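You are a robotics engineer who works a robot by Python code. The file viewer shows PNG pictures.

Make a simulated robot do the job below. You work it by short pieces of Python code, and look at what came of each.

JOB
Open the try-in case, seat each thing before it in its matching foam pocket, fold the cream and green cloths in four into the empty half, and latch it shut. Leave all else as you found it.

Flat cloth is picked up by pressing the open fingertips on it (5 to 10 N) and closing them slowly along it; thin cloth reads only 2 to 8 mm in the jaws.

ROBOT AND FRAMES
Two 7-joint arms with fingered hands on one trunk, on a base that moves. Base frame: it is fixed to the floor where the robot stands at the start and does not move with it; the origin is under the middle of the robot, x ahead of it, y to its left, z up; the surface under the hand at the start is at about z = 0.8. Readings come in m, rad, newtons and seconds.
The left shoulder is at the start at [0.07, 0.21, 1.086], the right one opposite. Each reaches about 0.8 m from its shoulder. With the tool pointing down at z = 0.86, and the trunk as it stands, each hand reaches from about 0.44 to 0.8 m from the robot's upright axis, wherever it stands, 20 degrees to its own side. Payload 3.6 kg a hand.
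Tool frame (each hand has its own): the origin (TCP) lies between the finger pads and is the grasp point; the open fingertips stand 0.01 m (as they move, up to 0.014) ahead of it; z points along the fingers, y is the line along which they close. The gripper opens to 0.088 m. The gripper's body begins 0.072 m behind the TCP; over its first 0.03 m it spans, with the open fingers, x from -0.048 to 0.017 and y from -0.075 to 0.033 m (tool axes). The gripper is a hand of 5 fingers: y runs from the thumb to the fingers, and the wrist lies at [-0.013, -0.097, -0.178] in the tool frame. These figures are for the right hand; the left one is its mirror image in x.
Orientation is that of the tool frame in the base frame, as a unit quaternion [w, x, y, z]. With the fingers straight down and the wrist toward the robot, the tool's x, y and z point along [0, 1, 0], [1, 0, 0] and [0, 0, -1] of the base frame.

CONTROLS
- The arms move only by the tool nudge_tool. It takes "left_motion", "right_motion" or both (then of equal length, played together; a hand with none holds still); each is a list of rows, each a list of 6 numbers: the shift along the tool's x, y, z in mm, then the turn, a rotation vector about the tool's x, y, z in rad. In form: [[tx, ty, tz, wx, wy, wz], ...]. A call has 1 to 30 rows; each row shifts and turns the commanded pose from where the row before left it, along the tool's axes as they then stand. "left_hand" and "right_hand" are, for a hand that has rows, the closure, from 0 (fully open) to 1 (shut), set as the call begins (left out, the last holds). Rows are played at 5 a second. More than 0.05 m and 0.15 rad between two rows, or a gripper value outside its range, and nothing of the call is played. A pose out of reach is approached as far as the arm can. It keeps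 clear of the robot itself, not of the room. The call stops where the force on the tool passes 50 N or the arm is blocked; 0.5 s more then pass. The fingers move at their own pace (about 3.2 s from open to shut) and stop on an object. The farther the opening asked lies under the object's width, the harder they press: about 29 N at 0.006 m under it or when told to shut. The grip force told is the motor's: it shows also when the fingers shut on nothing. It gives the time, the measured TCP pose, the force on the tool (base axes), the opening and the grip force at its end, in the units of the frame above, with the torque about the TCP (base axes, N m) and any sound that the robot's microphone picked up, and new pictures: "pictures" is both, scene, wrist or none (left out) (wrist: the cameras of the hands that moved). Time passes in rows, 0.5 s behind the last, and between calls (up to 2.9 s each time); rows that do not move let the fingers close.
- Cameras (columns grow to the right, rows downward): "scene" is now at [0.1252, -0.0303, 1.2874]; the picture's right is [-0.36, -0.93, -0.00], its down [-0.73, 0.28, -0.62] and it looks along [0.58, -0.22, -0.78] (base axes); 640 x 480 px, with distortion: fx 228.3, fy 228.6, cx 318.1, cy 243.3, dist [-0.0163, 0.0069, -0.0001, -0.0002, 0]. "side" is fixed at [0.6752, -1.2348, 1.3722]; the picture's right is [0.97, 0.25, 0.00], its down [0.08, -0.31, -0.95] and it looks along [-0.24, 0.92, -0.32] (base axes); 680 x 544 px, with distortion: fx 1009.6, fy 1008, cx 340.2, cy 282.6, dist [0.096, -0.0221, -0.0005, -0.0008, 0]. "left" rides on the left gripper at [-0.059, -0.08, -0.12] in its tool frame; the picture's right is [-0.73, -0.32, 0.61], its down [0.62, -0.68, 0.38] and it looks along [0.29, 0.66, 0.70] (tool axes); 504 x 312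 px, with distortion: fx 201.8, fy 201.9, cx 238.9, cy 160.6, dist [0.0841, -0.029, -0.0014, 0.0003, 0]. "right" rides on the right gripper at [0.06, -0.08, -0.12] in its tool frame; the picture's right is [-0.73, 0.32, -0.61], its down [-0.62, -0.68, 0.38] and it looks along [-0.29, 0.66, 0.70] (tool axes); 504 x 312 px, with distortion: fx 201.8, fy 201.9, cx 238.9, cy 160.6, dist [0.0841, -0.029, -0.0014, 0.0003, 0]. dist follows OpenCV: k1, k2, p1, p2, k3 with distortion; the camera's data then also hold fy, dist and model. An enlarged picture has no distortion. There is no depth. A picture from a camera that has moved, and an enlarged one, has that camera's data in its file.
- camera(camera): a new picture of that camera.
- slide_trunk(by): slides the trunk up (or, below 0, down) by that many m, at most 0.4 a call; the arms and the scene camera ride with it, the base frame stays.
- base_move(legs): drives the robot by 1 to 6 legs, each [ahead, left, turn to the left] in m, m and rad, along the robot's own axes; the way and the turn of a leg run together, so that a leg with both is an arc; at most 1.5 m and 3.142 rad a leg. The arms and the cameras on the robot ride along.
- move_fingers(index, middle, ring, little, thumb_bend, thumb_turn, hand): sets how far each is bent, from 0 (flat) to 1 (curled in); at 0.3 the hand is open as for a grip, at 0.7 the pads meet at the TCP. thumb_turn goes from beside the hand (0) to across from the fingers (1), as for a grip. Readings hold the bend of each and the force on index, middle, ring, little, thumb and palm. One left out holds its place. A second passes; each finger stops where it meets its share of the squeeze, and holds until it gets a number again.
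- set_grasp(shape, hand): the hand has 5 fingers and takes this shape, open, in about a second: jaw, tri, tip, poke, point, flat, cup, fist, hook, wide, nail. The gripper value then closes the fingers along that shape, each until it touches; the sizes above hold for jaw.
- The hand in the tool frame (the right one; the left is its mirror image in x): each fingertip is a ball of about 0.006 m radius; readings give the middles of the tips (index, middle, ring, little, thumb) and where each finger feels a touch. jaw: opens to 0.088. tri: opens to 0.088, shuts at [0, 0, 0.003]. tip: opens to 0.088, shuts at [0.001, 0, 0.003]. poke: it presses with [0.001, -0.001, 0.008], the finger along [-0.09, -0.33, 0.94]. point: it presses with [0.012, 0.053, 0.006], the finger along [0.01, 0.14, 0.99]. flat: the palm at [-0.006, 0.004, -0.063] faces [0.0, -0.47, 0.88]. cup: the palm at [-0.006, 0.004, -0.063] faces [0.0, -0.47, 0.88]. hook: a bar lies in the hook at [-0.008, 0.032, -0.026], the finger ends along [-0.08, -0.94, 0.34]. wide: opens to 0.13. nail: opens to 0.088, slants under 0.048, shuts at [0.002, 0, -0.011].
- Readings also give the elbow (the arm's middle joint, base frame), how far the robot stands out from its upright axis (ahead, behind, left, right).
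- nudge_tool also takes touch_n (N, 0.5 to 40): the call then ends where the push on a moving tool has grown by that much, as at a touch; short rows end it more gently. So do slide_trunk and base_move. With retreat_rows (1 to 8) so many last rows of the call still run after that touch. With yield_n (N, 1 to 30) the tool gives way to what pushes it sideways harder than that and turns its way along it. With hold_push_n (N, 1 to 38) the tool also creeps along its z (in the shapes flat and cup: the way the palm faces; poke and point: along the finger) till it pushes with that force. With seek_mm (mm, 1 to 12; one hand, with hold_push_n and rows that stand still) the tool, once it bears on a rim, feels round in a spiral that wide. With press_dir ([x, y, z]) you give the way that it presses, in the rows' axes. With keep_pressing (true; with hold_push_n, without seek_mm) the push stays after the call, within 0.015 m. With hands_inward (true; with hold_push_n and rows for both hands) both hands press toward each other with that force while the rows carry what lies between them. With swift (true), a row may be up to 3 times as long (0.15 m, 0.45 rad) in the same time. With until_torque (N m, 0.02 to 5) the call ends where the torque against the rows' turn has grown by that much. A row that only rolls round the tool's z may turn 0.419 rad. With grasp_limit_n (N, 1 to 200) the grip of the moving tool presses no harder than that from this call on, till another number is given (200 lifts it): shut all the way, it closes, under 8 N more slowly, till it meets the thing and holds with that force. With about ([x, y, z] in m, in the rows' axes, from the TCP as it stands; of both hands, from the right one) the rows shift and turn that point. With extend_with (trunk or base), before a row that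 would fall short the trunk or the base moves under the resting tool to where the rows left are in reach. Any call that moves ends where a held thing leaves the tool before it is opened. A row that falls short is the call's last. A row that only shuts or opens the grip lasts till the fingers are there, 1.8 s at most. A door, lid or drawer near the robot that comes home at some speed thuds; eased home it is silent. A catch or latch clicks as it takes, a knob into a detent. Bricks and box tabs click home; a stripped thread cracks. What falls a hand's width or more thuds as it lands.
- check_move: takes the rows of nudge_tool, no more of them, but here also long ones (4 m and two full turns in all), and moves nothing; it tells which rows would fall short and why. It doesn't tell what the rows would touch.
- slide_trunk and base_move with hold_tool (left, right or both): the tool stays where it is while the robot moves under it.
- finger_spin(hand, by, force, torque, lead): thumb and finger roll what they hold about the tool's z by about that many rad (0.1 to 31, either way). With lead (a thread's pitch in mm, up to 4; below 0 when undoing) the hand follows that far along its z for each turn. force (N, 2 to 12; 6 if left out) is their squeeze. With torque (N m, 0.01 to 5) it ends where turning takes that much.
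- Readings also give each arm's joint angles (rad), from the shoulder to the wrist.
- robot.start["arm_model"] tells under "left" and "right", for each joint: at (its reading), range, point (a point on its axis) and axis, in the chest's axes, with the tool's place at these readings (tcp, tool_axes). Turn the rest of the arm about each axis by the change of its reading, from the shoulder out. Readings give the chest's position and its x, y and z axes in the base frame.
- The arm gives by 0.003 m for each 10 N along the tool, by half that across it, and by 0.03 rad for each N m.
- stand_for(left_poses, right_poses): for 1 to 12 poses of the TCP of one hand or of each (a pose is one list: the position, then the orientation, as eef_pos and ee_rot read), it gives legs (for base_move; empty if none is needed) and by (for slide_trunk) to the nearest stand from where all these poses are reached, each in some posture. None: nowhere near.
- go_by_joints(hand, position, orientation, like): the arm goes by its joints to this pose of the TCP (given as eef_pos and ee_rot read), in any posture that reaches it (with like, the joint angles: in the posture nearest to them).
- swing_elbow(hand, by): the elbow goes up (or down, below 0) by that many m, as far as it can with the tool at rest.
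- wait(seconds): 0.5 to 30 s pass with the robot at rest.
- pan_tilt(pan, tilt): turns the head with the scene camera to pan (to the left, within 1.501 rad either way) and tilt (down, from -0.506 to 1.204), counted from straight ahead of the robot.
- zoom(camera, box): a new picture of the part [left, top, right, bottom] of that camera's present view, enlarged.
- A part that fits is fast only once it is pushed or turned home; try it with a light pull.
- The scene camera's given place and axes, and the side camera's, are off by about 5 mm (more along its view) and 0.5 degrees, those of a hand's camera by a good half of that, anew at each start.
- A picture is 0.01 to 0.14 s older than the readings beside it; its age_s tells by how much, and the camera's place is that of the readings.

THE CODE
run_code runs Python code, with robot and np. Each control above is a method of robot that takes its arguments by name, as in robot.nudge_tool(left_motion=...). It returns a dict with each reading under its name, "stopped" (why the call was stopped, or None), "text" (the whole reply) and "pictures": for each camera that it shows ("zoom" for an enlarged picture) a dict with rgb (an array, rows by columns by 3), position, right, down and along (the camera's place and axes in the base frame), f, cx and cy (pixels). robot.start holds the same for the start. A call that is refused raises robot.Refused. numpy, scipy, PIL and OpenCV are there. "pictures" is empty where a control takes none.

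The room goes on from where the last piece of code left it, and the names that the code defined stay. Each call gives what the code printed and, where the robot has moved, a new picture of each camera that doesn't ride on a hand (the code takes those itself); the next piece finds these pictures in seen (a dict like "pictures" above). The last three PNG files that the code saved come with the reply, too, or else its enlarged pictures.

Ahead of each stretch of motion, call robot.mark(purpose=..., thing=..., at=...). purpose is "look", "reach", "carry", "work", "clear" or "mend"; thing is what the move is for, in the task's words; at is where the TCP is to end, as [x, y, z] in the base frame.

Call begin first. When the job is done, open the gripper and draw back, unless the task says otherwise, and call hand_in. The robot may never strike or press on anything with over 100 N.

Request:
begin()

```text
The code runs in /workdir/runs/start0.
clock: 0.0
left_eef_pos: [0.5679, -0.0294, 1.1391]
left_ee_rot: [-0.001, 0.707, 0.707, 0.0]
left_wrist_force: [0.0, 0.0, 0.0]
left_wrist_torque: [0.0, 0.0, 0.0]
left_finger_gap: 0.0877
left_finger_force: 0.0
left_shape: jaw
left_bend: [0.3, 0.3, 0.3, 0.3, 0.3, 0.97]
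left_finger forces: [0.0, 0.0, 0.1, 0.1, 0.1, 0.0]
left_fingertips: [[-0.0049, 0.049, 0.0012], [0.0087, 0.0503, 0.0026], [0.0229, 0.0502, -0.0002], [0.0358, 0.048, -0.016], [-0.0003, -0.0497, 0.0009]]
left_joint angles: [2.407, 0.094, -2.056, 1.285, 1.906, -1.19, 1.079]
left_elbow: [0.286, 0.214, 1.3051]
right_eef_pos: [0.3957, -0.4105, 1.0229]
right_ee_rot: [-0.001, 0.708, 0.706, -0.001]
right_wrist_force: [0.0, 0.0, 0.0]
right_wrist_torque: [0.0, 0.0, 0.0]
right_finger_gap: 0.0877
right_finger_force: 0.2
right_shape: jaw
right_bend: [0.3, 0.3, 0.3, 0.3, 0.3, 0.97]
right_finger forces: [0.0, 0.0, 0.0, 0.1, 0.0, 0.0]
right_fingertips: [[0.0048, 0.0492, 0.0017], [-0.0089, 0.05, 0.0023], [-0.0231, 0.0496, -0.0004], [-0.0365, 0.0477, -0.0157], [-0.0002, -0.0504, 0.0011]]
right_joint angles: [0.607, 2.089, -0.485, 2.171, 1.78, -0.876, 0.403]
right_elbow: [0.011, -0.484, 1.215]
trunk travel left (down, up): [-0.621, 0.319]
robot x, y, heading: [-0.0002, -0.0028, -0.0]
stands out: [0.63, 0.27, 0.29, 0.56]
chest position: [0.0022, -0.0017, 1.0855]
chest axes: [[1.0, 0.0, -0.002], [0.0, 1.0, 0.0016], [0.002, -0.0016, 1.0]]
head pan, tilt: [-0.372, 0.897]
at 0 s; pictures: scene, side
```

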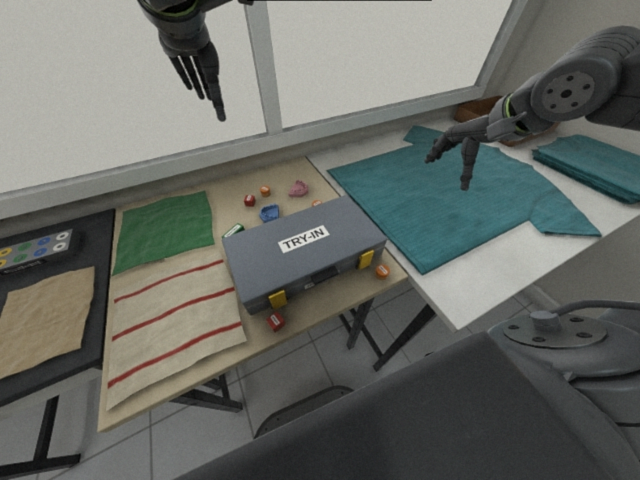

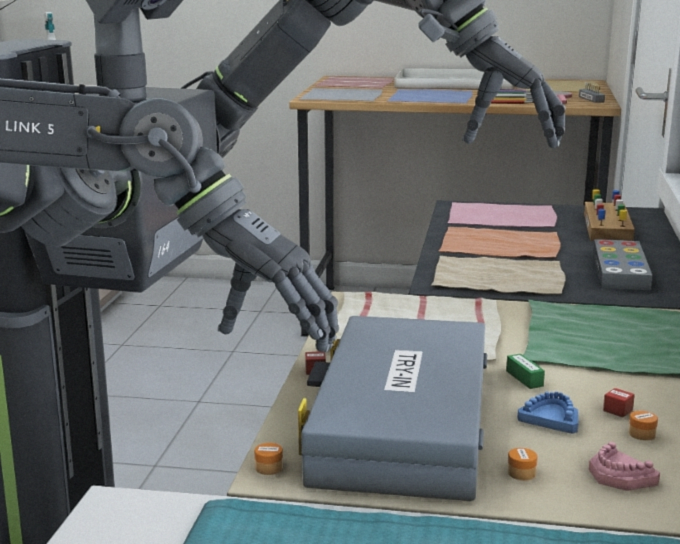

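```python
from PIL import Image
import cv2, os, json
print(robot.start.keys())
print({k:(v if k!='rgb' else v.shape) for k,v in robot.start['pictures']['scene'].items()})
print({k:(v if k!='rgb' else v.shape) for k,v in robot.start['pictures']['side'].items()})
z1=robot.zoom(camera='scene',box=[200,160,420,340])
z2=robot.zoom(camera='side',box=[230,290,480,520])
z3=robot.zoom(camera='side',box=[470,300,680,520])
print(z1['text'])
print({k:(v if k!='rgb' else v.shape) for k,v in z1['pictures']['zoom'].items()})
print(json.dumps(robot.start['arm_model'],default=str))
```

```text
dict_keys(['stopped', 'text', 'clock', 'left_eef_pos', 'left_ee_rot', 'left_wrist_force', 'left_wrist_torque', 'left_finger_gap', 'left_finger_force', 'left_shape', 'left_bend', 'left_finger forces', 'left_fingertips', 'left_joint angles', 'left_elbow', 'right_eef_pos', 'right_ee_rot', 'right_wrist_force', 'right_wrist_torque', 'right_finger_gap', 'right_finger_force', 'right_shape', 'right_bend', 'right_finger forces', 'right_fingertips', 'right_joint angles', 'right_elbow', 'trunk travel left (down, up)', 'robot x, y, heading', 'stands out', 'chest position', 'chest axes', 'head pan, tilt', 'pictures', 'arm_model'])
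{'position': array([ 0.1252, -0.0303,  1.2874]), 'right': array([-3.627e-01, -9.319e-01, -8.000e-04]), 'down': array([-0.7298,  0.2845, -0.6216]), 'along': array([ 0.5795, -0.2249, -0.7833]), 'f': 228.3, 'cx': 318.1, 'cy': 243.3, 'fy': 228.6, 'dist': array([-0.0163,  0.0069, -0.0001, -0.0002,  0.    ]), 'model': 'radial', 'age_s': 0.051, 'rgb': (480, 640, 3)}
{'position': array([ 0.6752, -1.2348,  1.3722]), 'right': array([0.9676, 0.2525, 0.    ]), 'down': array([ 0.0815, -0.3121, -0.9465]), 'along': array([-0.239 ,  0.9159, -0.3226]), 'f': 1009.6, 'cx': 340.2, 'cy': 282.6, 'fy': 1008.0, 'dist': array([ 0.096 , -0.0221, -0.0005, -0.0008,  0.    ]), 'model': 'radial', 'age_s': 0.047, 'rgb': (544, 680, 3)}
2.65 times; it has an f, cx and cy of its own
{'position': array([ 0.1252, -0.0303,  1.2874]), 'right': array([-3.627e-01, -9.319e-01, -8.000e-04]), 'down': array([-0.7298,  0.2845, -0.6216]), 'along': array([ 0.5795, -0.2249, -0.7833]), 'f': 606.0, 'cx': 341.5, 'cy': 221.9, 'age_s': 0.051, 'rgb': (480, 640, 3)}
{"left": {"at": [2.40716, 0.09442, -2.05582, 1.28526, 1.90642, -1.19049, 1.07879], "range": [[-1.15192, 2.96706], [-0.40143, 2.56563], [-2.56563, 2.56563], [0.03491, 2.51327], [-2.86234, 2.86234], [-1.41372, 1.41372], [-3.00197, 3.00197]], "point": [[0.0678, 0.1441, 0.0001], [0.0678, 0.212, -0.0001], [0.1291, 0.2208, 0.0681], [0.2838, 0.2157, 0.2197], [0.3525, 0.1493, 0.2397], [0.4661, -0.0128, 0.2338], [0.4993, -0.0129, 0.1899]], "axis": [[0.0, -1.0, 0.0016], [-0.7435, 0.0011, 0.6687], [-0.6657, -0.0955, -0.7401], [0.6284, 0.4632, -0.625], [-0.5737, 0.8185, 0.0298], [-0.703, -0.4735, -0.5307], [-0.6032, 0.0018, 0.7976]], "slides": [false, false, false, false, false, false, false], "tcp": [0.5633, -0.0258, 0.0562], "tool_axes": [[0.0001, 1.0, -0.0021], [1.0, -0.0001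, 0.0018], [0.0018, -0.0021, -1.0]]}, "right": {"at": [0.60737, 2.08881, -0.4859, 2.17032, 1.77936, -0.87546, 0.40282], "range": [[-1.15192, 2.96706], [-0.40143, 2.56563], [-2.56563, 2.56563], [0.03491, 2.51327], [-2.86234, 2.86234], [-1.41372, 1.41372], [-3.00197, 3.00197]], "point": [[0.0678, -0.1406, 0.0005], [0.0678, -0.2086, 0.0006], [0.0418, -0.2885, 0.0381], [0.0088, -0.4816, 0.1306], [0.1062, -0.4784, 0.1352], [0.2944, -0.4191, 0.1182], [0.3276, -0.4193, 0.0743]], "axis": [[0.0, -1.0, 0.0016], [-0.82, -0.0009, -0.5724], [-0.2834, -0.8682, 0.4073], [-0.0569, 0.4392, 0.8966], [0.9503, 0.2992, -0.0863], [0.3113, -0.9197, 0.2393], [0.6029, -0.0035, -0.7978]], "slides": [false, false, false, false, false, false, false], "tcp": [0.3915, -0.4073, -0.0596], "tool_axes": [[0.0016, 1.0, -0.0032], [1.0, -0.0016, 0.0013], [0.0013, -0.0032, -1.0]]}}
at 0 s; pictures: 002_zoom.png, 003_zoom.png, 004_zoom.png
```

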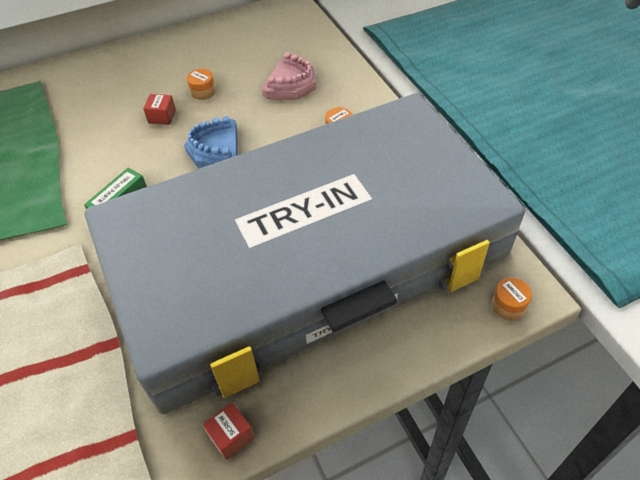

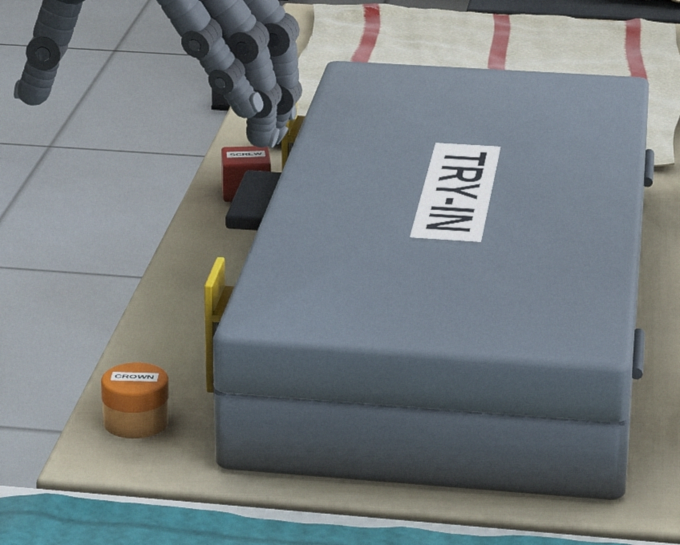

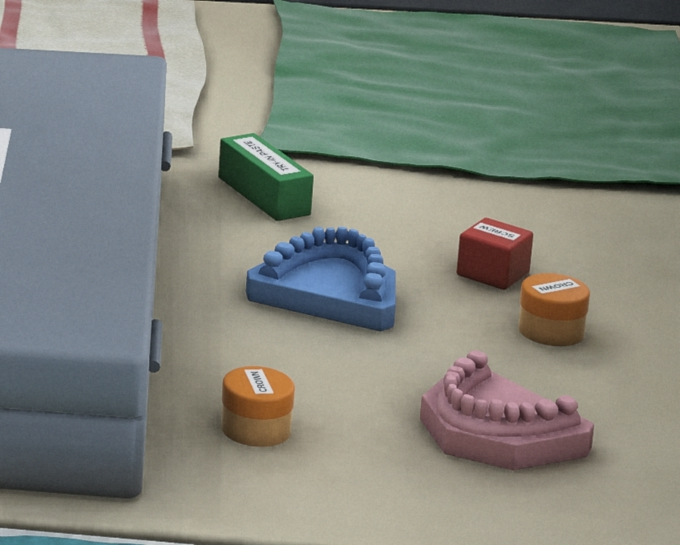

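```python
Z={}
def zz(cam,box,name=None):
    r=robot.zoom(camera=cam,box=box); p=r['pictures']['zoom']
    if name: Z[name]=p
    return p
a=zz('scene',[250,270,330,340],'s_latchL')
b=zz('scene',[330,230,410,295],'s_latchR')
c=zz('side',[280,325,380,470],'d_latch')
```

```text
at 0 s; pictures: 005_zoom.png, 006_zoom.png, 007_zoom.png
```

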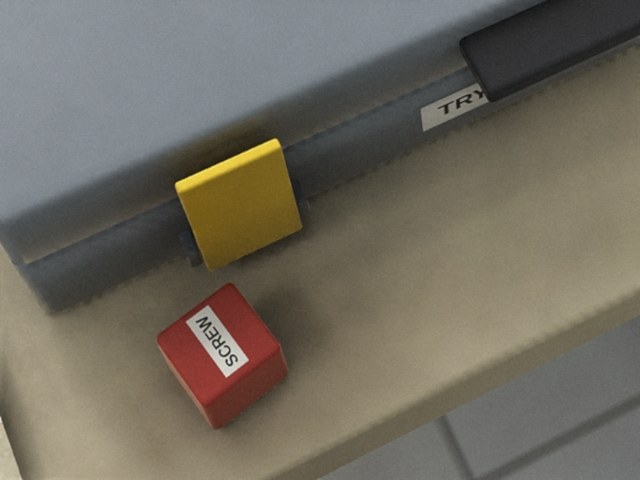

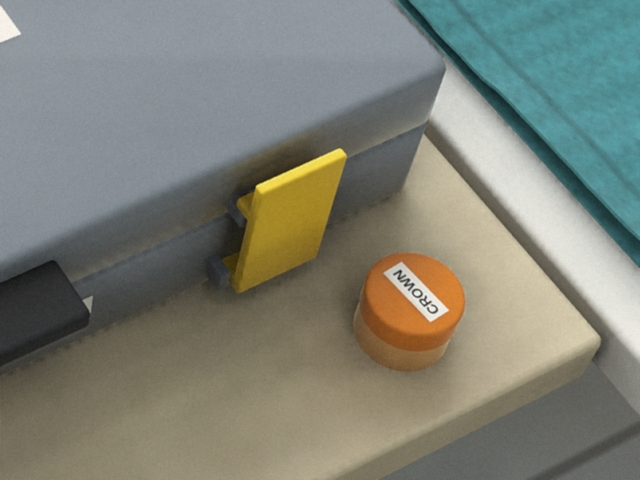

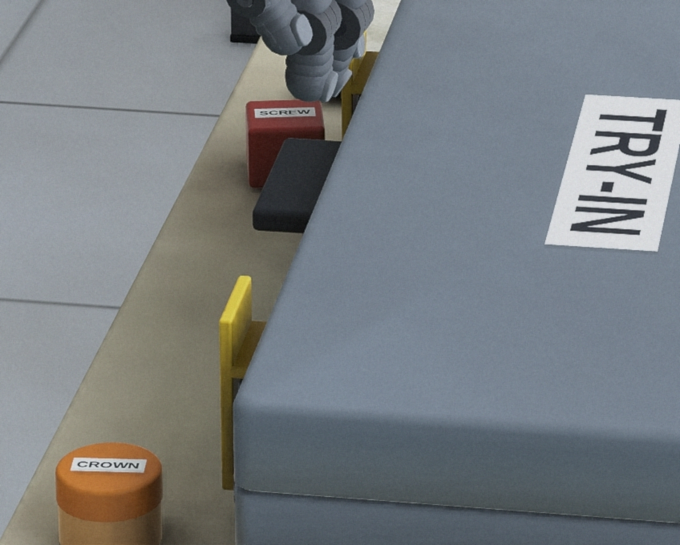

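```python
a=zz('scene',[80,180,280,430],'s_cloth')
b=zz('side',[320,270,680,400],'d_cloth')
c=zz('scene',[0,180,200,420],'s_left')
```

```text
at 0 s; pictures: 008_zoom.png, 009_zoom.png, 010_zoom.png
```

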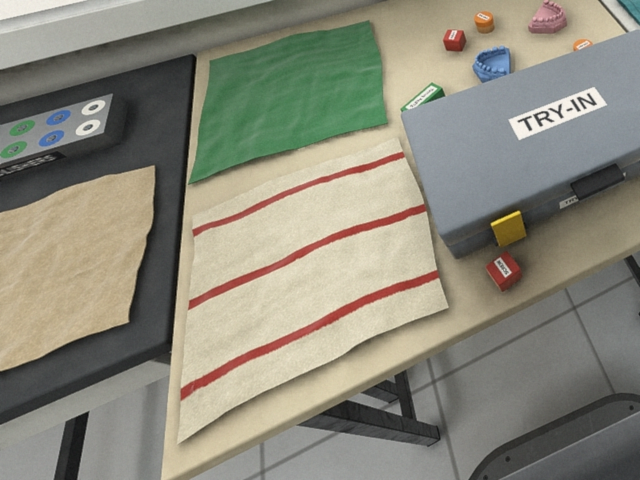

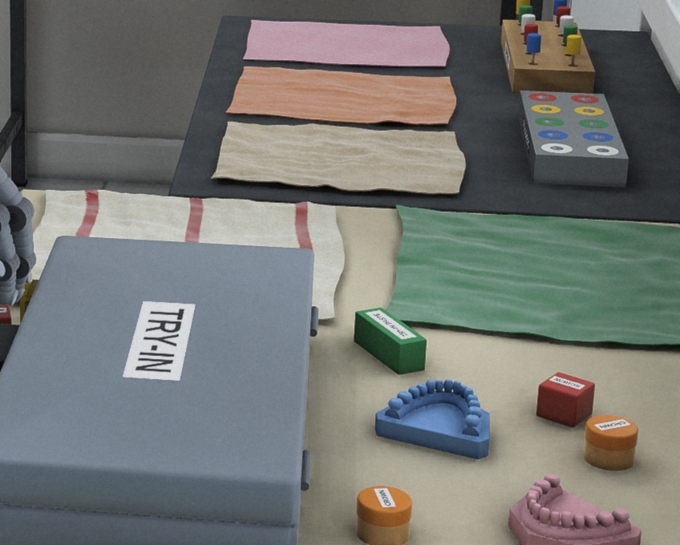

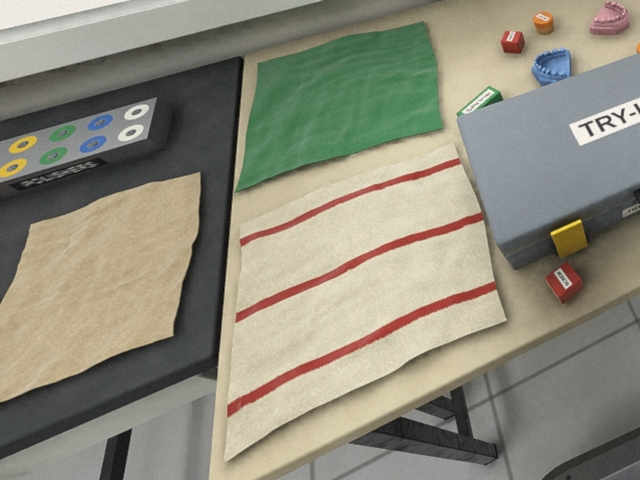

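```python
np.set_printoptions(precision=4,suppress=True,linewidth=150)
def ray(p,uv):
    u,v=uv
    fy=p.get('fy',p['f'])
    if 'dist' in p and p['dist'] is not None:
        K=np.array([[p['f'],0,p['cx']],[0,fy,p['cy']],[0,0,1.]])
        xy=cv2.undistortPoints(np.array([[[u,v]]],float),K,np.array(p['dist'],float))[0,0]
    else:
        xy=np.array([(u-p['cx'])/p['f'],(v-p['cy'])/fy])
    d=np.array(p['right'])*xy[0]+np.array(p['down'])*xy[1]+np.array(p['along'])
    return np.array(p['position'],float),d/np.linalg.norm(d)
def onz(p,uv,z):
    o,d=ray(p,uv); return o+d*(z-o[2])/d[2]
def tri(*obs):
    A=np.zeros((3,3));b=np.zeros(3);rs=[]
    for p,uv in obs:
        o,d=ray(p,uv);M=np.eye(3)-np.outer(d,d);A+=M;b+=M@o;rs.append((o,M))
    X=np.linalg.solve(A,b)
    return X,[round(float(np.linalg.norm(M@(X-o))),4) for o,M in rs]
def proj(p,X):
    X=np.atleast_2d(np.array(X,float))-np.array(p['position'])
    x=X@np.array(p['right']);y=X@np.array(p['down']);z=X@np.array(p['along'])
    x=x/z;y=y/z
    if 'dist' in p and p['dist'] is not None:
        k1,k2,p1,p2,k3=p['dist'];r2=x*x+y*y;s=1+k1*r2+k2*r2*r2+k3*r2**3
        x,y=x*s+2*p1*x*y+p2*(r2+2*x*x),y*s+p1*(r2+2*y*y)+2*p2*x*y
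    return np.stack([p['cx']+p['f']*x,p['cy']+p.get('fy',p['f'])*y],1)
S0=robot.start['pictures']['scene'];D0=robot.start['pictures']['side']
A=z1['pictures']['zoom'];B=z2['pictures']['zoom'];C=z3['pictures']['zoom']
print('label corners')
print(tri((A,(235,220)),(B,(436,142))))
print(tri((A,(355,175)),(B,(482,241))))
print(tri((A,(371,199)),(B,(411,237))))
print(tri((A,(249,247)),(B,(436,142))))
print(tri((A,(235,220)),(B,(500,146))))
print('crown top',tri((A,(513,292)),(B,(135,377))))
print('screw top',tri((Z['s_latchL'],(217,342)),(Z['d_latch'],(285,112))))
print('crown2 top',tri((A,(201,77)),(C,(555,286))))
print('screw2 top',tri((A,(157,102)),(C,(497,231))))
print('latchR top near',tri((Z['s_latchR'],(342,151)),(Z['d_latch'],(226,320))))
print('latchR top far',tri((Z['s_latchR'],(260,186)),(Z['d_latch'],(245,277))))
print('latchR bottom near',tri((Z['s_latchR'],(316,257)),(Z['d_latch'],(224,488))))
print('table corner',tri((Z['s_latchR'],(600,340)),(B,(38,485))))
print('case bottom FR',tri((Z['s_latchR'],(403,190)),(B,(218,466))))
print('case seam FR',tri((Z['s_latchR'],(427,124)),(B,(216,393))))
print('case top FR',tri((Z['s_latchR'],(443,65)),(B,(217,338))))
print('case top BR',tri((A,(420,94)),(B,(632,362))))
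print('case top BL',tri((A,(85,210)),(B,(648,79))))
print('case top FL',tri((A,(143,381)),(B,(329,62))))
print('handle R front',tri((Z['s_latchR'],(88,312)),(Z['d_latch'],(254,210))))
print('handle L front',tri((Z['s_latchL'],(487,85)),(Z['d_latch'],(287,139))))
```

```text
label corners
(array([ 0.4496, -0.0654,  0.8824]), [0.0086, 0.0086])
(array([ 0.4855, -0.1806,  0.8721]), [0.0046, 0.0046])
(array([ 0.4514, -0.1831,  0.8722]), [0.0036, 0.0036])
(array([ 0.4393, -0.0653,  0.8733]), [0.004, 0.004])
(array([ 0.4732, -0.0618,  0.8727]), [0.0045, 0.0045])
crown top (array([ 0.3386, -0.2739,  0.8284]), [0.0029, 0.0029])
screw top (array([ 0.3155, -0.0066,  0.8296]), [0.0044, 0.0044])
crown2 top (array([ 0.7441, -0.0848,  0.8262]), [0.0062, 0.0062])
screw2 top (array([ 0.7172, -0.0267,  0.8261]), [0.0059, 0.0059])
latchR top near (array([ 0.3707, -0.2574,  0.8722]), [0.0029, 0.0029])
latchR top far (array([ 0.3679, -0.2277,  0.8722]), [0.0027, 0.0027])
latchR bottom near (array([ 0.3687, -0.2578,  0.8161]), [0.0036, 0.0036])
table corner (array([ 0.3121, -0.3359,  0.8021]), [0.0029, 0.0029])
case bottom FR (array([ 0.3879, -0.3053,  0.8051]), [0.0037, 0.0037])
case seam FR (array([ 0.3878, -0.3055,  0.8429]), [0.0033, 0.0033])
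case top FR (array([ 0.3894, -0.3056,  0.8711]), [0.0026, 0.0026])
case top BR (array([ 0.5713, -0.2888,  0.8716]), [0.0063, 0.0063])
case top BL (array([0.5371, 0.0611, 0.8701]), [0.0055, 0.0055])
case top FL (array([0.3528, 0.0401, 0.872 ]), [0.0049, 0.0049])
handle R front (array([ 0.3513, -0.1632,  0.8641]), [0.0032, 0.0032])
handle L front (array([ 0.3466, -0.1059,  0.8646]), [0.0025, 0.0025])
at 0 s; pictures: none, as the robot has not moved
```

```python
rl=robot.camera(camera='left');rr=robot.camera(camera='right')
L0=rl['pictures']['left'];R0=rr['pictures']['right']
def save(p,name,scale=1):
    im=Image.fromarray(p['rgb'] if isinstance(p,dict) else p)
    if scale!=1: im=im.resize((int(im.width*scale),int(im.height*scale)),Image.LANCZOS)
    im.save(name)
save(L0,'L0.png',2);save(R0,'R0.png',2)
print({k:v for k,v in L0.items() if k!='rgb'})
print({k:v for k,v in R0.items() if k!='rgb'})
```

```text
{'position': array([ 0.4889, -0.089 ,  1.259 ]), 'right': array([-0.3236, -0.7267, -0.606 ]), 'down': array([-0.682 ,  0.6231, -0.383 ]), 'along': array([ 0.6559,  0.2893, -0.6972]), 'f': 201.8, 'cx': 238.9, 'cy': 160.6, 'fy': 201.9, 'dist': array([ 0.0841, -0.029 , -0.0014,  0.0003,  0.    ]), 'model': 'radial', 'age_s': 0.03}
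{'position': array([ 0.3159, -0.3506,  1.142 ]), 'right': array([ 0.3232, -0.7251,  0.6081]), 'down': array([-0.6827, -0.6236, -0.3808]), 'along': array([ 0.6553, -0.2921, -0.6966]), 'f': 201.8, 'cx': 238.9, 'cy': 160.6, 'fy': 201.9, 'dist': array([ 0.0841, -0.029 , -0.0014,  0.0003,  0.    ]), 'model': 'radial', 'age_s': 0.037}
at 0 s; pictures: L0.png, R0.png
```

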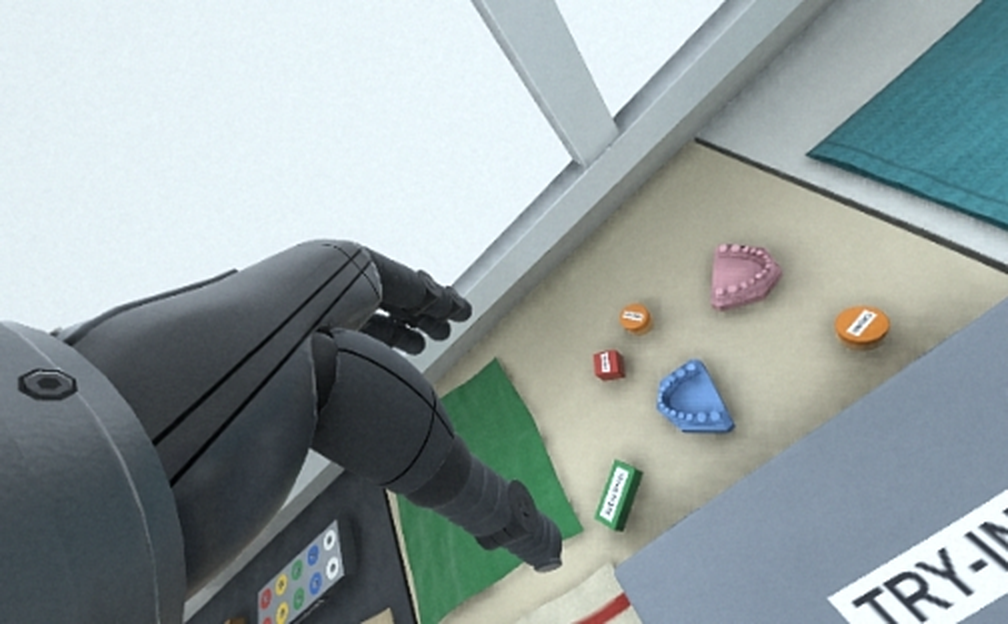

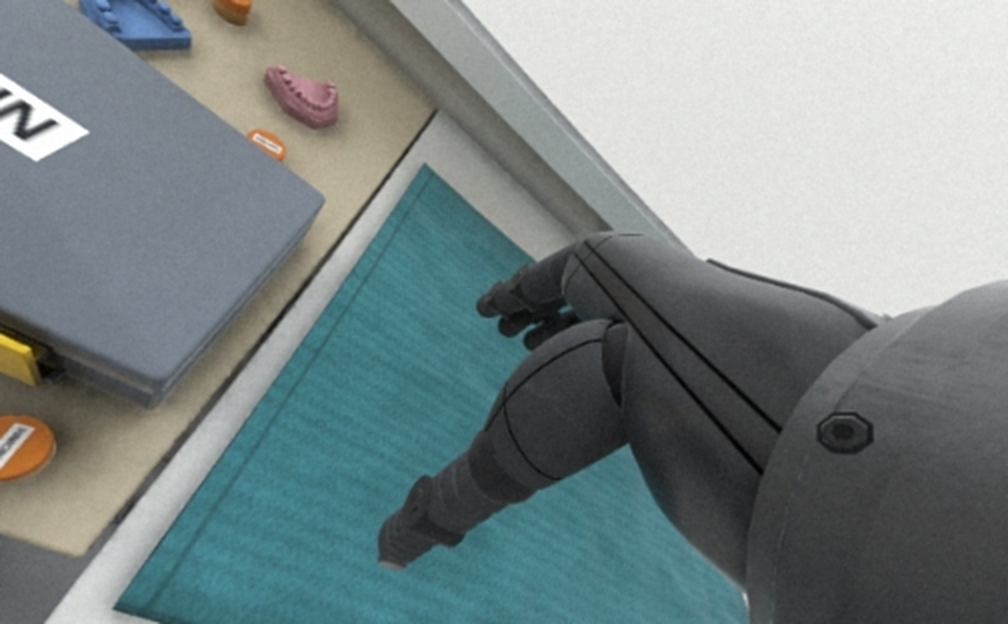

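```python
from scipy.spatial.transform import Rotation as Rot
def q2R(q): return Rot.from_quat([q[1],q[2],q[3],q[0]]).as_matrix()
def R2q(R):
    x,y,z,w=Rot.from_matrix(R).as_quat(); return [w,x,y,z]
def tips(st,h):
    return np.array(st[h+'_eef_pos'])+np.array(st[h+'_fingertips'])@q2R(st[h+'_ee_rot']).T
st=robot.start
from PIL import ImageDraw
def overlay(p,pts,name=None,col=(255,0,0),r=3,lines=None,img=None,scale=1):
    im=img if img is not None else Image.fromarray(p['rgb']).resize((int(p['rgb'].shape[1]*scale),int(p['rgb'].shape[0]*scale)),Image.LANCZOS)
    d=ImageDraw.Draw(im)
    if pts is not None and len(pts):
        for u,v in (proj(p,pts)+0.5)*scale-0.5:
            d.ellipse([u-r,v-r,u+r,v+r],outline=col)
    if lines:
        for L in lines:
            L=np.array(L,float)
            LL=np.concatenate([np.linspace(L[i],L[i+1],8) for i in range(len(L)-1)])
            uv=(proj(p,LL)+0.5)*scale-0.5
            d.line([tuple(x) for x in uv],fill=col,width=1)
    if name: im.save(name)
    return im
T=np.vstack([tips(st,'left'),tips(st,'right')])
a=zz('scene',[160,50,260,130],'s_lt');b=zz('scene',[410,125,500,200],'s_rt');c=zz('side',[455,60,575,160],'d_lt');d=zz('side',[205,260,345,372],'d_rt')
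ims=[overlay(x,T) for x in (a,b,c,d)]
def grid(ims,name,cols=2):
    w=max(i.width for i in ims);h=max(i.height for i in ims);rows=(len(ims)+cols-1)//cols
    G=Image.new('RGB',(w*cols,h*rows))
    for k,i in enumerate(ims): G.paste(i,((k%cols)*w,(k//cols)*h))
    G.save(name)
grid(ims,'tips.png')
for x in (a,b,c,d): print(proj(x,T), x['f'])
```

```text
[[ 379.471   257.3786]
 [ 333.5211  267.3614]
 [ 279.8869  263.2071]
 [ 210.1749  208.1941]
 [ 403.5664  391.6284]
 [1625.011   659.0255]
 [1654.5069  651.691 ]
 [1690.7278  637.4508]
 [1743.7476  592.4218]
 [1845.0145  818.9439]] 1350.0
[[-1178.4893  -202.5972]
 [-1227.6591  -191.9148]
 [-1285.0517  -196.3602]
 [-1359.6487  -255.2282]
 [-1152.7054   -58.94  ]
 [  154.3307   227.1947]
 [  185.8935   219.3463]
 [  224.6526   204.1083]
 [  281.3877   155.9238]
 [  389.7507   398.3193]] 1444.6
[[  535.0856   480.4704]
 [  544.6385   475.1286]
 [  548.9949   450.1341]
 [  547.3213   367.8771]
 [   80.5887   452.1493]
 [ -691.9272  1539.6481]
 [ -709.4857  1573.7671]
 [ -735.5319  1590.5618]
 [ -770.4648  1532.3675]
 [-1259.7851  1489.3607]] 5525.7
[[1674.9387 -540.53  ]
 [1683.4272 -545.2765]
 [1687.2981 -567.486 ]
 [1685.811  -640.5776]
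 [1271.084  -565.6953]
 [ 584.6455  400.6291]
 [ 569.0435  430.9464]
 [ 545.8994  445.8698]
 [ 514.8589  394.1597]
 [  80.0611  355.945 ]] 4910.0
at 0 s; pictures: tips.png
```

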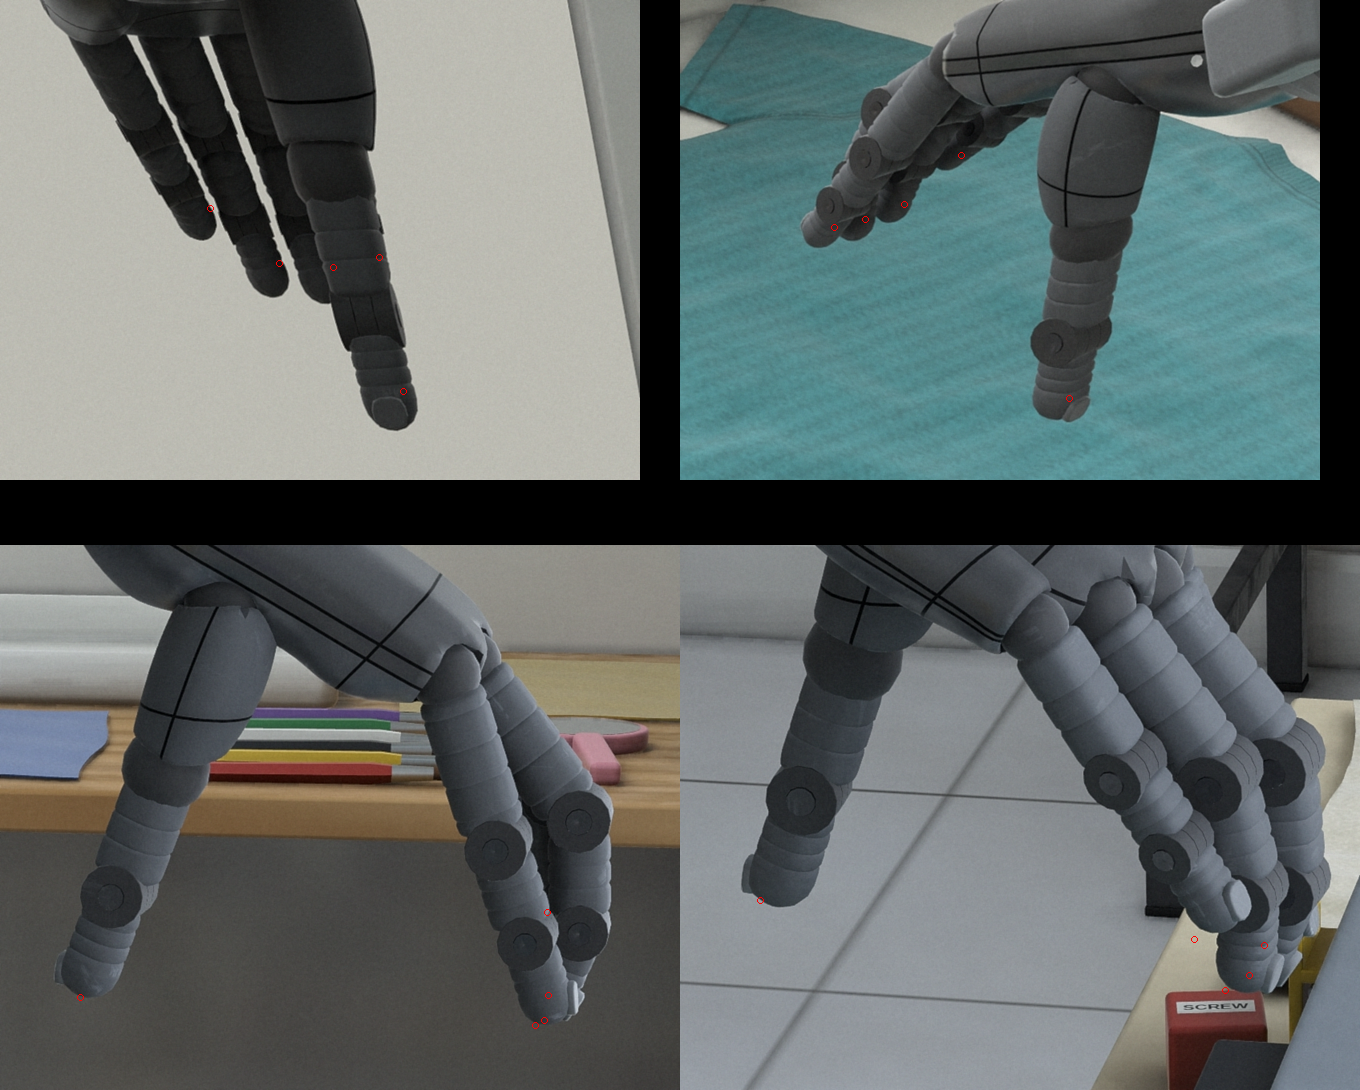

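```python
a=zz('left',[280,105,460,275],'l_things');b=zz('right',[0,0,240,160],'r_things');c=zz('scene',[215,170,335,260],'s_things')
```

```text
at 0 s; pictures: 017_zoom.png, 018_zoom.png, 019_zoom.png
```

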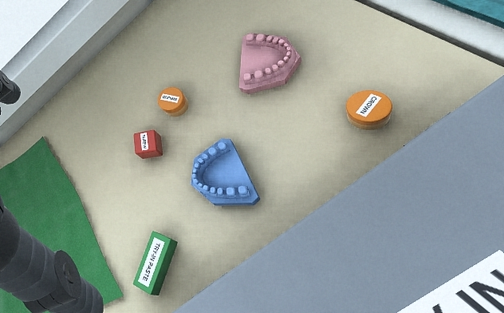

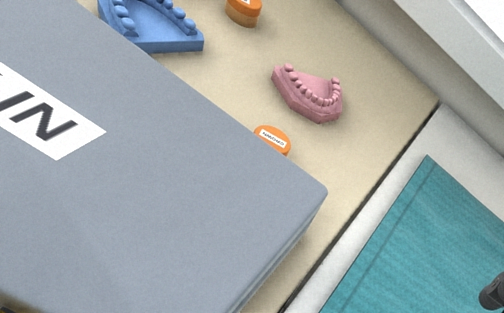

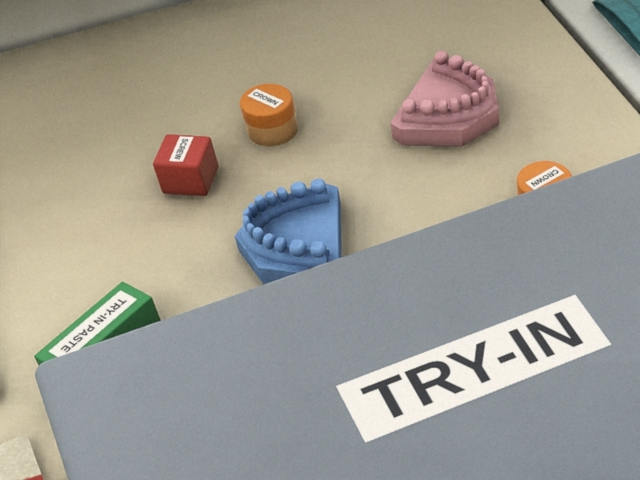

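```python
a=zz('right',[0,150,130,300],'r_latch');b=zz('left',[370,200,504,312],'l_label');c=zz('side',[490,340,680,500],'d_things')
```

```text
at 0 s; pictures: 020_zoom.png, 021_zoom.png, 022_zoom.png
```

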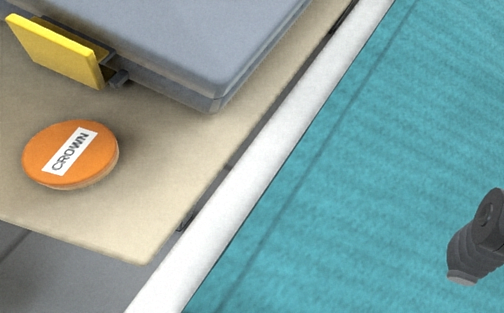

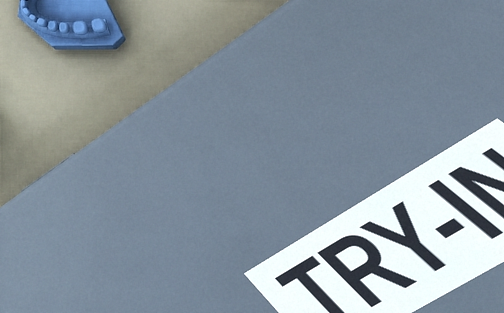

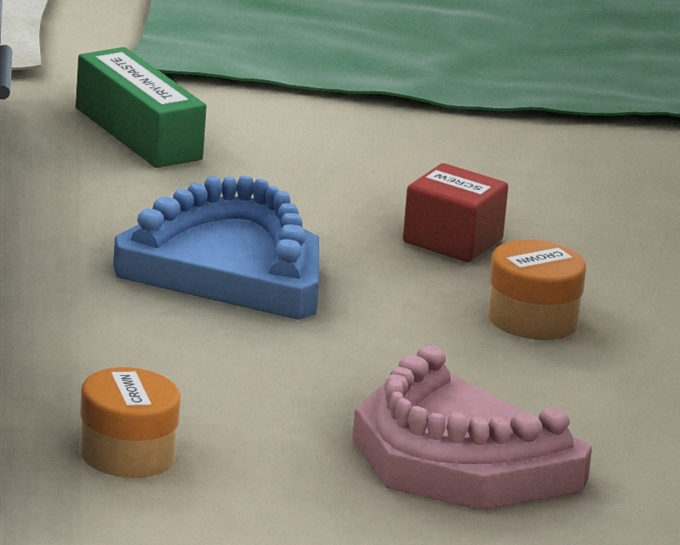

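```python
from scipy.optimize import least_squares
def camR(p): return np.stack([p['right'],p['down'],p['along']],1).astype(float)
CAL={k:np.zeros(6) for k in ('scene','side','left','right')}
def fix(p,cam,c=None):
    c=CAL[cam] if c is None else c
    R=camR(p);R2=R@Rot.from_rotvec(c[3:]).as_matrix()
    q=dict(p);q['position']=np.array(p['position'])+R@c[:3];q['right'],q['down'],q['along']=R2[:,0],R2[:,1],R2[:,2]
    return q
Z['A']=A;Z['B']=B;Z['C']=C
camof=lambda n:{'s':'scene','d':'side','l':'left','r':'right','A':'scene','B':'side','C':'side'}[n[0]]
TL=tips(st,'left');TR=tips(st,'right')
known=[('s_lt',(393,407),TL[4]),('s_lt',(267,276),TL[2]),('s_lt',(196,221),TL[3]),('s_rt',(376,398),TR[4]),('s_rt',(139,230),TR[0]),('s_rt',(176,224),TR[1]),('s_rt',(213,206),TR[2]),
 ('d_lt',(91,422),TL[4]),('d_lt',(546,450),TL[0]),('d_rt',(103,332),TR[4]),('d_rt',(538,358),TR[3]),('d_rt',(565,418),TR[2])]
pts={'labTL':[('s_things',(336,386)),('B',(500,146)),('l_label',(244,273))],
'labTR':[('s_things',(574,295)),('B',(482,241)),('l_label',(497,118)),('r_things',(106,132))],
'labBR':[('s_things',(611,345)),('B',(411,237)),('r_things',(56,160))],
'labBL':[('s_things',(365,442)),('B',(436,142))],
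'crown2':[('s_things',(266,98)),('d_things',(539,258)),('l_things',(171,98))],
'crown3':[('s_things',(545,177)),('d_things',(131,387)),('l_things',(369,105)),('r_things',(272,138))],
'screw2':[('s_things',(182,149)),('d_things',(457,182)),('l_things',(145,142))],
'paste':[('d_things',(142,78)),('l_things',(155,260))],
'crown':[('s_latchR',(415,291)),('d_latch',(108,465)),('r_latch',(70,151))],
'screw':[('s_latchL',(217,342)),('d_latch',(285,112))],
'latchRn':[('s_latchR',(342,152)),('d_latch',(226,320)),('r_latch',(92,52))],
'latchRf':[('s_latchR',(260,186)),('d_latch',(245,278)),('r_latch',(9,15))],
}
names=list(pts);cams=list(CAL)
X0=np.array([tri(*[(Z[n],uv) for n,uv in pts[k]])[0] for k in names])
def resid(x):
    C_={c:x[6*i:6*i+6] for i,c in enumerate(cams)};X=x[24:].reshape(-1,3);r=[]
    for c in cams:
        s=1 if c in('scene','side') else 0.55
        r+=list(C_[c]/(s*np.array([.004,.004,.006,.007,.007,.007])))
    def e(n,uv,P,sig):
        p=fix(Z[n],camof(n),C_[camof(n)]);d=np.linalg.norm(P-p['position'])
        return list((proj(p,P)[0]-uv)/p['f']*d/sig)
    for n,uv,P in known: r+=e(n,uv,P,0.001)
    for k,P in zip(names,X):
        for n,uv in pts[k]: r+=e(n,uv,P,0.0006)
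    r+=list((X[:4,2]-X[:4,2].mean())/0.0003)
    return np.array(r)
sol=least_squares(resid,np.r_[np.zeros(24),X0.ravel()])
for i,c in enumerate(cams): CAL[c]=sol.x[6*i:6*i+6];print(c,CAL[c])
for k,P in zip(names,sol.x[24:].reshape(-1,3)): print(k,P)
print(np.round(sol.fun,1))
```

```text
scene [ 0.0009 -0.0015 -0.0007  0.0013  0.0025  0.0074]
side [-0.0016  0.0023 -0.0031 -0.0033 -0.0019  0.0061]
left [ 0.001  -0.0024 -0.0031  0.0004  0.0001 -0.0027]
right [ 0.0019 -0.0009 -0.0027  0.0009  0.0014  0.0027]
labTL [ 0.4739 -0.0661  0.8693]
labTR [ 0.4857 -0.1856  0.8692]
labBR [ 0.451  -0.1891  0.8692]
labBL [ 0.4393 -0.0695  0.8694]
crown2 [ 0.7447 -0.0909  0.8241]
crown3 [ 0.6143 -0.2208  0.8251]
screw2 [ 0.7167 -0.0338  0.8242]
paste [0.5963 0.0303 0.826 ]
crown [ 0.3376 -0.2801  0.8254]
screw [ 0.3152 -0.0097  0.8253]
latchRn [ 0.3706 -0.2633  0.8687]
latchRf [ 0.367  -0.2321  0.8689]
[ 0.2 -0.4 -0.1  0.2  0.4  1.1 -0.4  0.6 -0.5 -0.5 -0.3  0.9  0.4 -1.1 -0.9  0.1  0.  -0.7  0.9 -0.4 -0.8  0.2  0.4  0.7 -0.4 -0.7  0.3  0.1  0.6
  0.4  0.4  0.6  1.1 -0.  -1.1 -0.8 -0.5  0.2  0.3 -0.3  0.1 -0.9 -0.3 -0.3 -0.5  1.3  0.3 -0.3 -0.3  0.3  1.   0.2  0.4  0.2  0.6 -0.1 -0.5  0.4
  0.1 -0.3 -0.2 -0.9 -0.1 -0.3 -0.5  0.1  0.1 -0.2  0.   0.4  0.3  0.5  0.6 -0.2  0.   0.1 -0.5  0.4 -0.4 -0.  -0.  -0.3  0.   0.1  0.3  0.4 -0.5
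 -0.  -0.   0.   0.4 -0.2 -0.8  0.2 -0.4 -0.5  0.1  0.  -0.2  0.1 -0.  -0.2 -0.1 -0.1 -0.1  0.   0.1 -1.1  0.6  0.6 -0.6  0.5 -0.4  1.3  0.3 -1.5
  0.6  0.4  0.1 -0.3 -0.2  0.3]
at 0 s; pictures: none, as the robot has not moved
```

```python
F=lambda n:fix(Z[n],camof(n))
def T2(*o): 
    X,e=tri(*[(F(n),uv) for n,uv in o]); return X,e
print('table corner',T2(('s_latchR',(600,340)),('B',(38,485)),('r_latch',(146,265))))
print('case bottom FR',T2(('s_latchR',(403,190)),('B',(218,466)),('r_latch',(214,112))))
print('case seam FR',T2(('s_latchR',(427,124)),('B',(216,393))))
print('case top FR',T2(('s_latchR',(443,65)),('B',(217,338))))
print('case top BR',T2(('A',(420,94)),('B',(632,362)),('r_things',(327,191))))
print('case top BL',T2(('s_things',(36,367)),('B',(648,79))))
print('case top FL',T2(('A',(143,381)),('B',(329,62))))
print('handle R front top',T2(('s_latchR',(88,312)),('d_latch',(254,210))))
print('handle L front top',T2(('s_latchL',(487,85)),('d_latch',(287,139))))
print('latchR bottom near',T2(('s_latchR',(316,257)),('d_latch',(224,488)),('r_latch',(100,89))))
print('hinge',onz(F('B'),(637,372),0.84),onz(F('B'),(650,180),0.84))
for uv in [(177,185),(277,140)]: print('latchL top',onz(F('s_latchL'),uv,0.869))
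for uv in [(208,270),(302,229)]: print('latchL bot',onz(F('s_latchL'),uv,0.813))
for uv in [(258,186),(343,151)]: print('latchR top',onz(F('s_latchR'),uv,0.869))
for uv in [(157,338),(231,284),(281,345),(207,405)]: print('screw top',onz(F('s_latchL'),uv,0.8253))
for uv in [(364,300),(465,300),(410,254),(418,346)]: print('crown top',onz(F('s_latchR'),uv,0.8253))
for uv in [(178,443),(448,308),(398,138),(194,214)]: print('cream',onz(F('s_cloth'),uv,0.803))
for uv in [(190,182),(387,124),(370,21),(211,60)]: print('green',onz(F('s_cloth'),uv,0.803))
for uv in [(162,479),(196,55),(640,250),(205,479)]: print('table',onz(F('s_cloth'),uv,0.80))
print('table far R',onz(F('r_things'),(439,103),0.8))
```

```text
table corner (array([ 0.3107, -0.3416,  0.7986]), [0.0003, 0.0005, 0.0002])
case bottom FR (array([ 0.3879, -0.3114,  0.8019]), [0.0016, 0.0004, 0.0016])
case seam FR (array([ 0.387 , -0.3112,  0.8397]), [0.0006, 0.0006])
case top FR (array([ 0.3887, -0.3115,  0.8681]), [0.0001, 0.0001])
case top BR (array([ 0.5702, -0.2947,  0.8685]), [0.0025, 0.0034, 0.0012])
case top BL (array([0.5374, 0.0566, 0.867 ]), [0.0001, 0.0001])
case top FL (array([0.353 , 0.0369, 0.8681]), [0.0003, 0.0003])
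handle R front top (array([ 0.3509, -0.1679,  0.8604]), [0.0002, 0.0002])
handle L front top (array([ 0.3464, -0.1101,  0.8608]), [0.0012, 0.0012])
latchR bottom near (array([ 0.3681, -0.2631,  0.8126]), [0.0007, 0.0003, 0.0004])
hinge [ 0.5702 -0.2455  0.84  ] [ 0.5495 -0.025   0.84  ]
latchL top [ 0.3463 -0.0129  0.869 ]
latchL top [ 0.3493 -0.0439  0.869 ]
latchL bot [ 0.3437 -0.0125  0.813 ]
latchL bot [ 0.3458 -0.0442  0.813 ]
latchR top [ 0.3679 -0.2322  0.869 ]
latchR top [ 0.3699 -0.2631  0.869 ]
screw top [0.323  0.0067 0.8253]
screw top [ 0.3311 -0.0184  0.8253]
screw top [ 0.3072 -0.0273  0.8253]
screw top [ 0.2982 -0.0022  0.8253]
crown top [ 0.3408 -0.2631  0.8253]
crown top [ 0.3287 -0.2932  0.8253]
crown top [ 0.3505 -0.2862  0.8253]
crown top [ 0.3197 -0.2702  0.8253]
cream [0.2776 0.3046 0.803 ]
cream [0.3035 0.0567 0.803 ]
cream [0.5545 0.0792 0.803 ]
cream [0.5288 0.3255 0.803 ]
green [0.582  0.3372 0.803 ]
green [0.5857 0.0907 0.803 ]
green [0.8345 0.0942 0.803 ]
green [0.8278 0.3413 0.803 ]
table [0.2548 0.3153 0.8   ]
table [0.8547 0.3681 0.8   ]
table [ 0.2862 -0.1623  0.8   ]
table [0.241  0.2804 0.8   ]
table far R [ 0.9153 -0.2897  0.8   ]
at 0 s; pictures: none, as the robot has not moved
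```

```python
AM=robot.start['arm_model']
def fk(h,q,full=False):
    m=AM[h];R=np.eye(3);t=np.zeros(3);P=[];Ax=[]
    for i in range(7):
        a=np.array(m['axis'][i]);a=a/np.linalg.norm(a);p=np.array(m['point'][i])
        P.append(R@p+t);Ax.append(R@a)
        Ri=Rot.from_rotvec(a*(q[i]-m['at'][i])).as_matrix()
        t=t+R@(p-Ri@p);R=R@Ri
    tcp=R@np.array(m['tcp'])+t;Rt=R@np.array(m['tool_axes']).T
    return (tcp,Rt,np.array(P),np.array(Ax)) if full else (tcp,Rt)
def Rz(a): return Rot.from_rotvec([0,0,a]).as_matrix()
def Ry(a): return Rot.from_rotvec([0,a,0]).as_matrix()
def Rx(a): return Rot.from_rotvec([a,0,0]).as_matrix()
RD=np.array([[0,1,0],[1,0,0],[0,0,-1.]]).T
def ik(h,p,R,stand,q0=None,it=80):
    # stand=(x,y,heading,chest z)
    Rb=Rz(stand[2]);c=np.array([stand[0],stand[1],stand[3]])
    pl=Rb.T@(np.array(p)-c);Rl=Rb.T@R
    rng=np.array(AM[h]['range']);lo=rng[:,0]+.05;hi=rng[:,1]-.05
    q=np.array(AM['right']['at'] if q0 is None else q0,float)
    if q0 is None: q=np.array([0.8,1.0,-0.8,1.6,1.5,-0.6,0.4])
    for k in range(it):
        t,Rt,P,Ax=fk(h,q,True)
        e=np.r_[pl-t,0.25*Rot.from_matrix(Rl@Rt.T).as_rotvec()]
        if np.linalg.norm(e)<3e-4:break
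        J=np.vstack([np.cross(Ax,t-P).T,0.25*Ax.T])
        free=np.ones(7,bool)
        for _ in range(3):
            Jf=J*free;dq=Jf.T@np.linalg.solve(Jf@Jf.T+1e-4*np.eye(6),e)
            bad=((q<=lo+1e-6)&(dq<0))|((q>=hi-1e-6)&(dq>0))
            if not bad.any():break
            free&=~bad
        dq*=min(1,0.3/np.abs(dq).max())
        q=np.clip(q+dq,lo,hi)
    return q,np.linalg.norm(e),(Rb@P.T).T+c
YAW=np.radians(5.75);U=np.array([np.cos(YAW),np.sin(YAW),0]);V=np.array([-np.sin(YAW),np.cos(YAW),0]);EZ=np.array([0,0,1.])
OC=np.array([0.4623,-0.128,0])
def cw(u,v,z): return OC+U*u+V*v+EZ*z
def wc(P): P=np.array(P)-OC; return np.array([P@U,P@V,P[2]])
RC=Rz(YAW)@RD
for h,v in (('right',-0.11),('left',0.11)):
    for nm,P in (('latch',cw(-0.098,v,0.868)),('thing',cw(-0.138,v*1.25,0.812)),('lidtop',cw(0.15,0,1.04))):
        r=robot.stand_for(**{h+'_poses':[list(P)+R2q(RC)]});print(h,nm,r['text'])
r=robot.stand_for(left_poses=[list(cw(-0.15,0.11,0.85))+R2q(RC),list(cw(-0.138,0.13,0.812))+R2q(RC),list(cw(0.05,-0.1,0.83))+R2q(RC)],right_poses=[list(cw(-0.15,-0.11,0.85))+R2q(RC),list(cw(-0.138,-0.14,0.812))+R2q(RC),list(cw(0.15,0,1.04))+R2q(RC)])
print(r['text'])
for h in ('left','right'):
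    t,R,P,Ax=fk(h,AM[h]['at'],True);print(h,t,P,np.linalg.norm(P[3]-P[1]),np.linalg.norm(P[5]-P[3]),np.linalg.norm(t-P[5]))
```

```text
right latch legs: []
by: 0.1
right thing legs: []
by: 0.1
right lidtop legs: []
by: 0.0
left latch legs: []
by: 0.0
left thing legs: []
by: 0.0
left lidtop legs: [[0.075, -0.075, 0.0]]
by: 0.0
legs: [[0.075, -0.075, 0.0], [0.0, 0.0, -0.262]]
by: 0.2
left [ 0.5633 -0.0258  0.0562] [[ 0.0678  0.1441  0.0001]
 [ 0.0678  0.212  -0.0001]
 [ 0.1291  0.2208  0.0681]
 [ 0.2838  0.2157  0.2197]
 [ 0.3525  0.1493  0.2397]
 [ 0.4661 -0.0128  0.2338]
 [ 0.4993 -0.0129  0.1899]] 0.3081910608697144 0.29265055954158026 0.2028758240895154
right [ 0.3915 -0.4073 -0.0596] [[ 0.0678 -0.1406  0.0005]
 [ 0.0678 -0.2086  0.0006]
 [ 0.0418 -0.2885  0.0381]
 [ 0.0088 -0.4816  0.1306]
 [ 0.1062 -0.4784  0.1352]
 [ 0.2944 -0.4191  0.1182]
 [ 0.3276 -0.4193  0.0743]] 0.3080746662742654 0.2926215473952662 0.20292976617539382
at 0 s; pictures: scene, side
```

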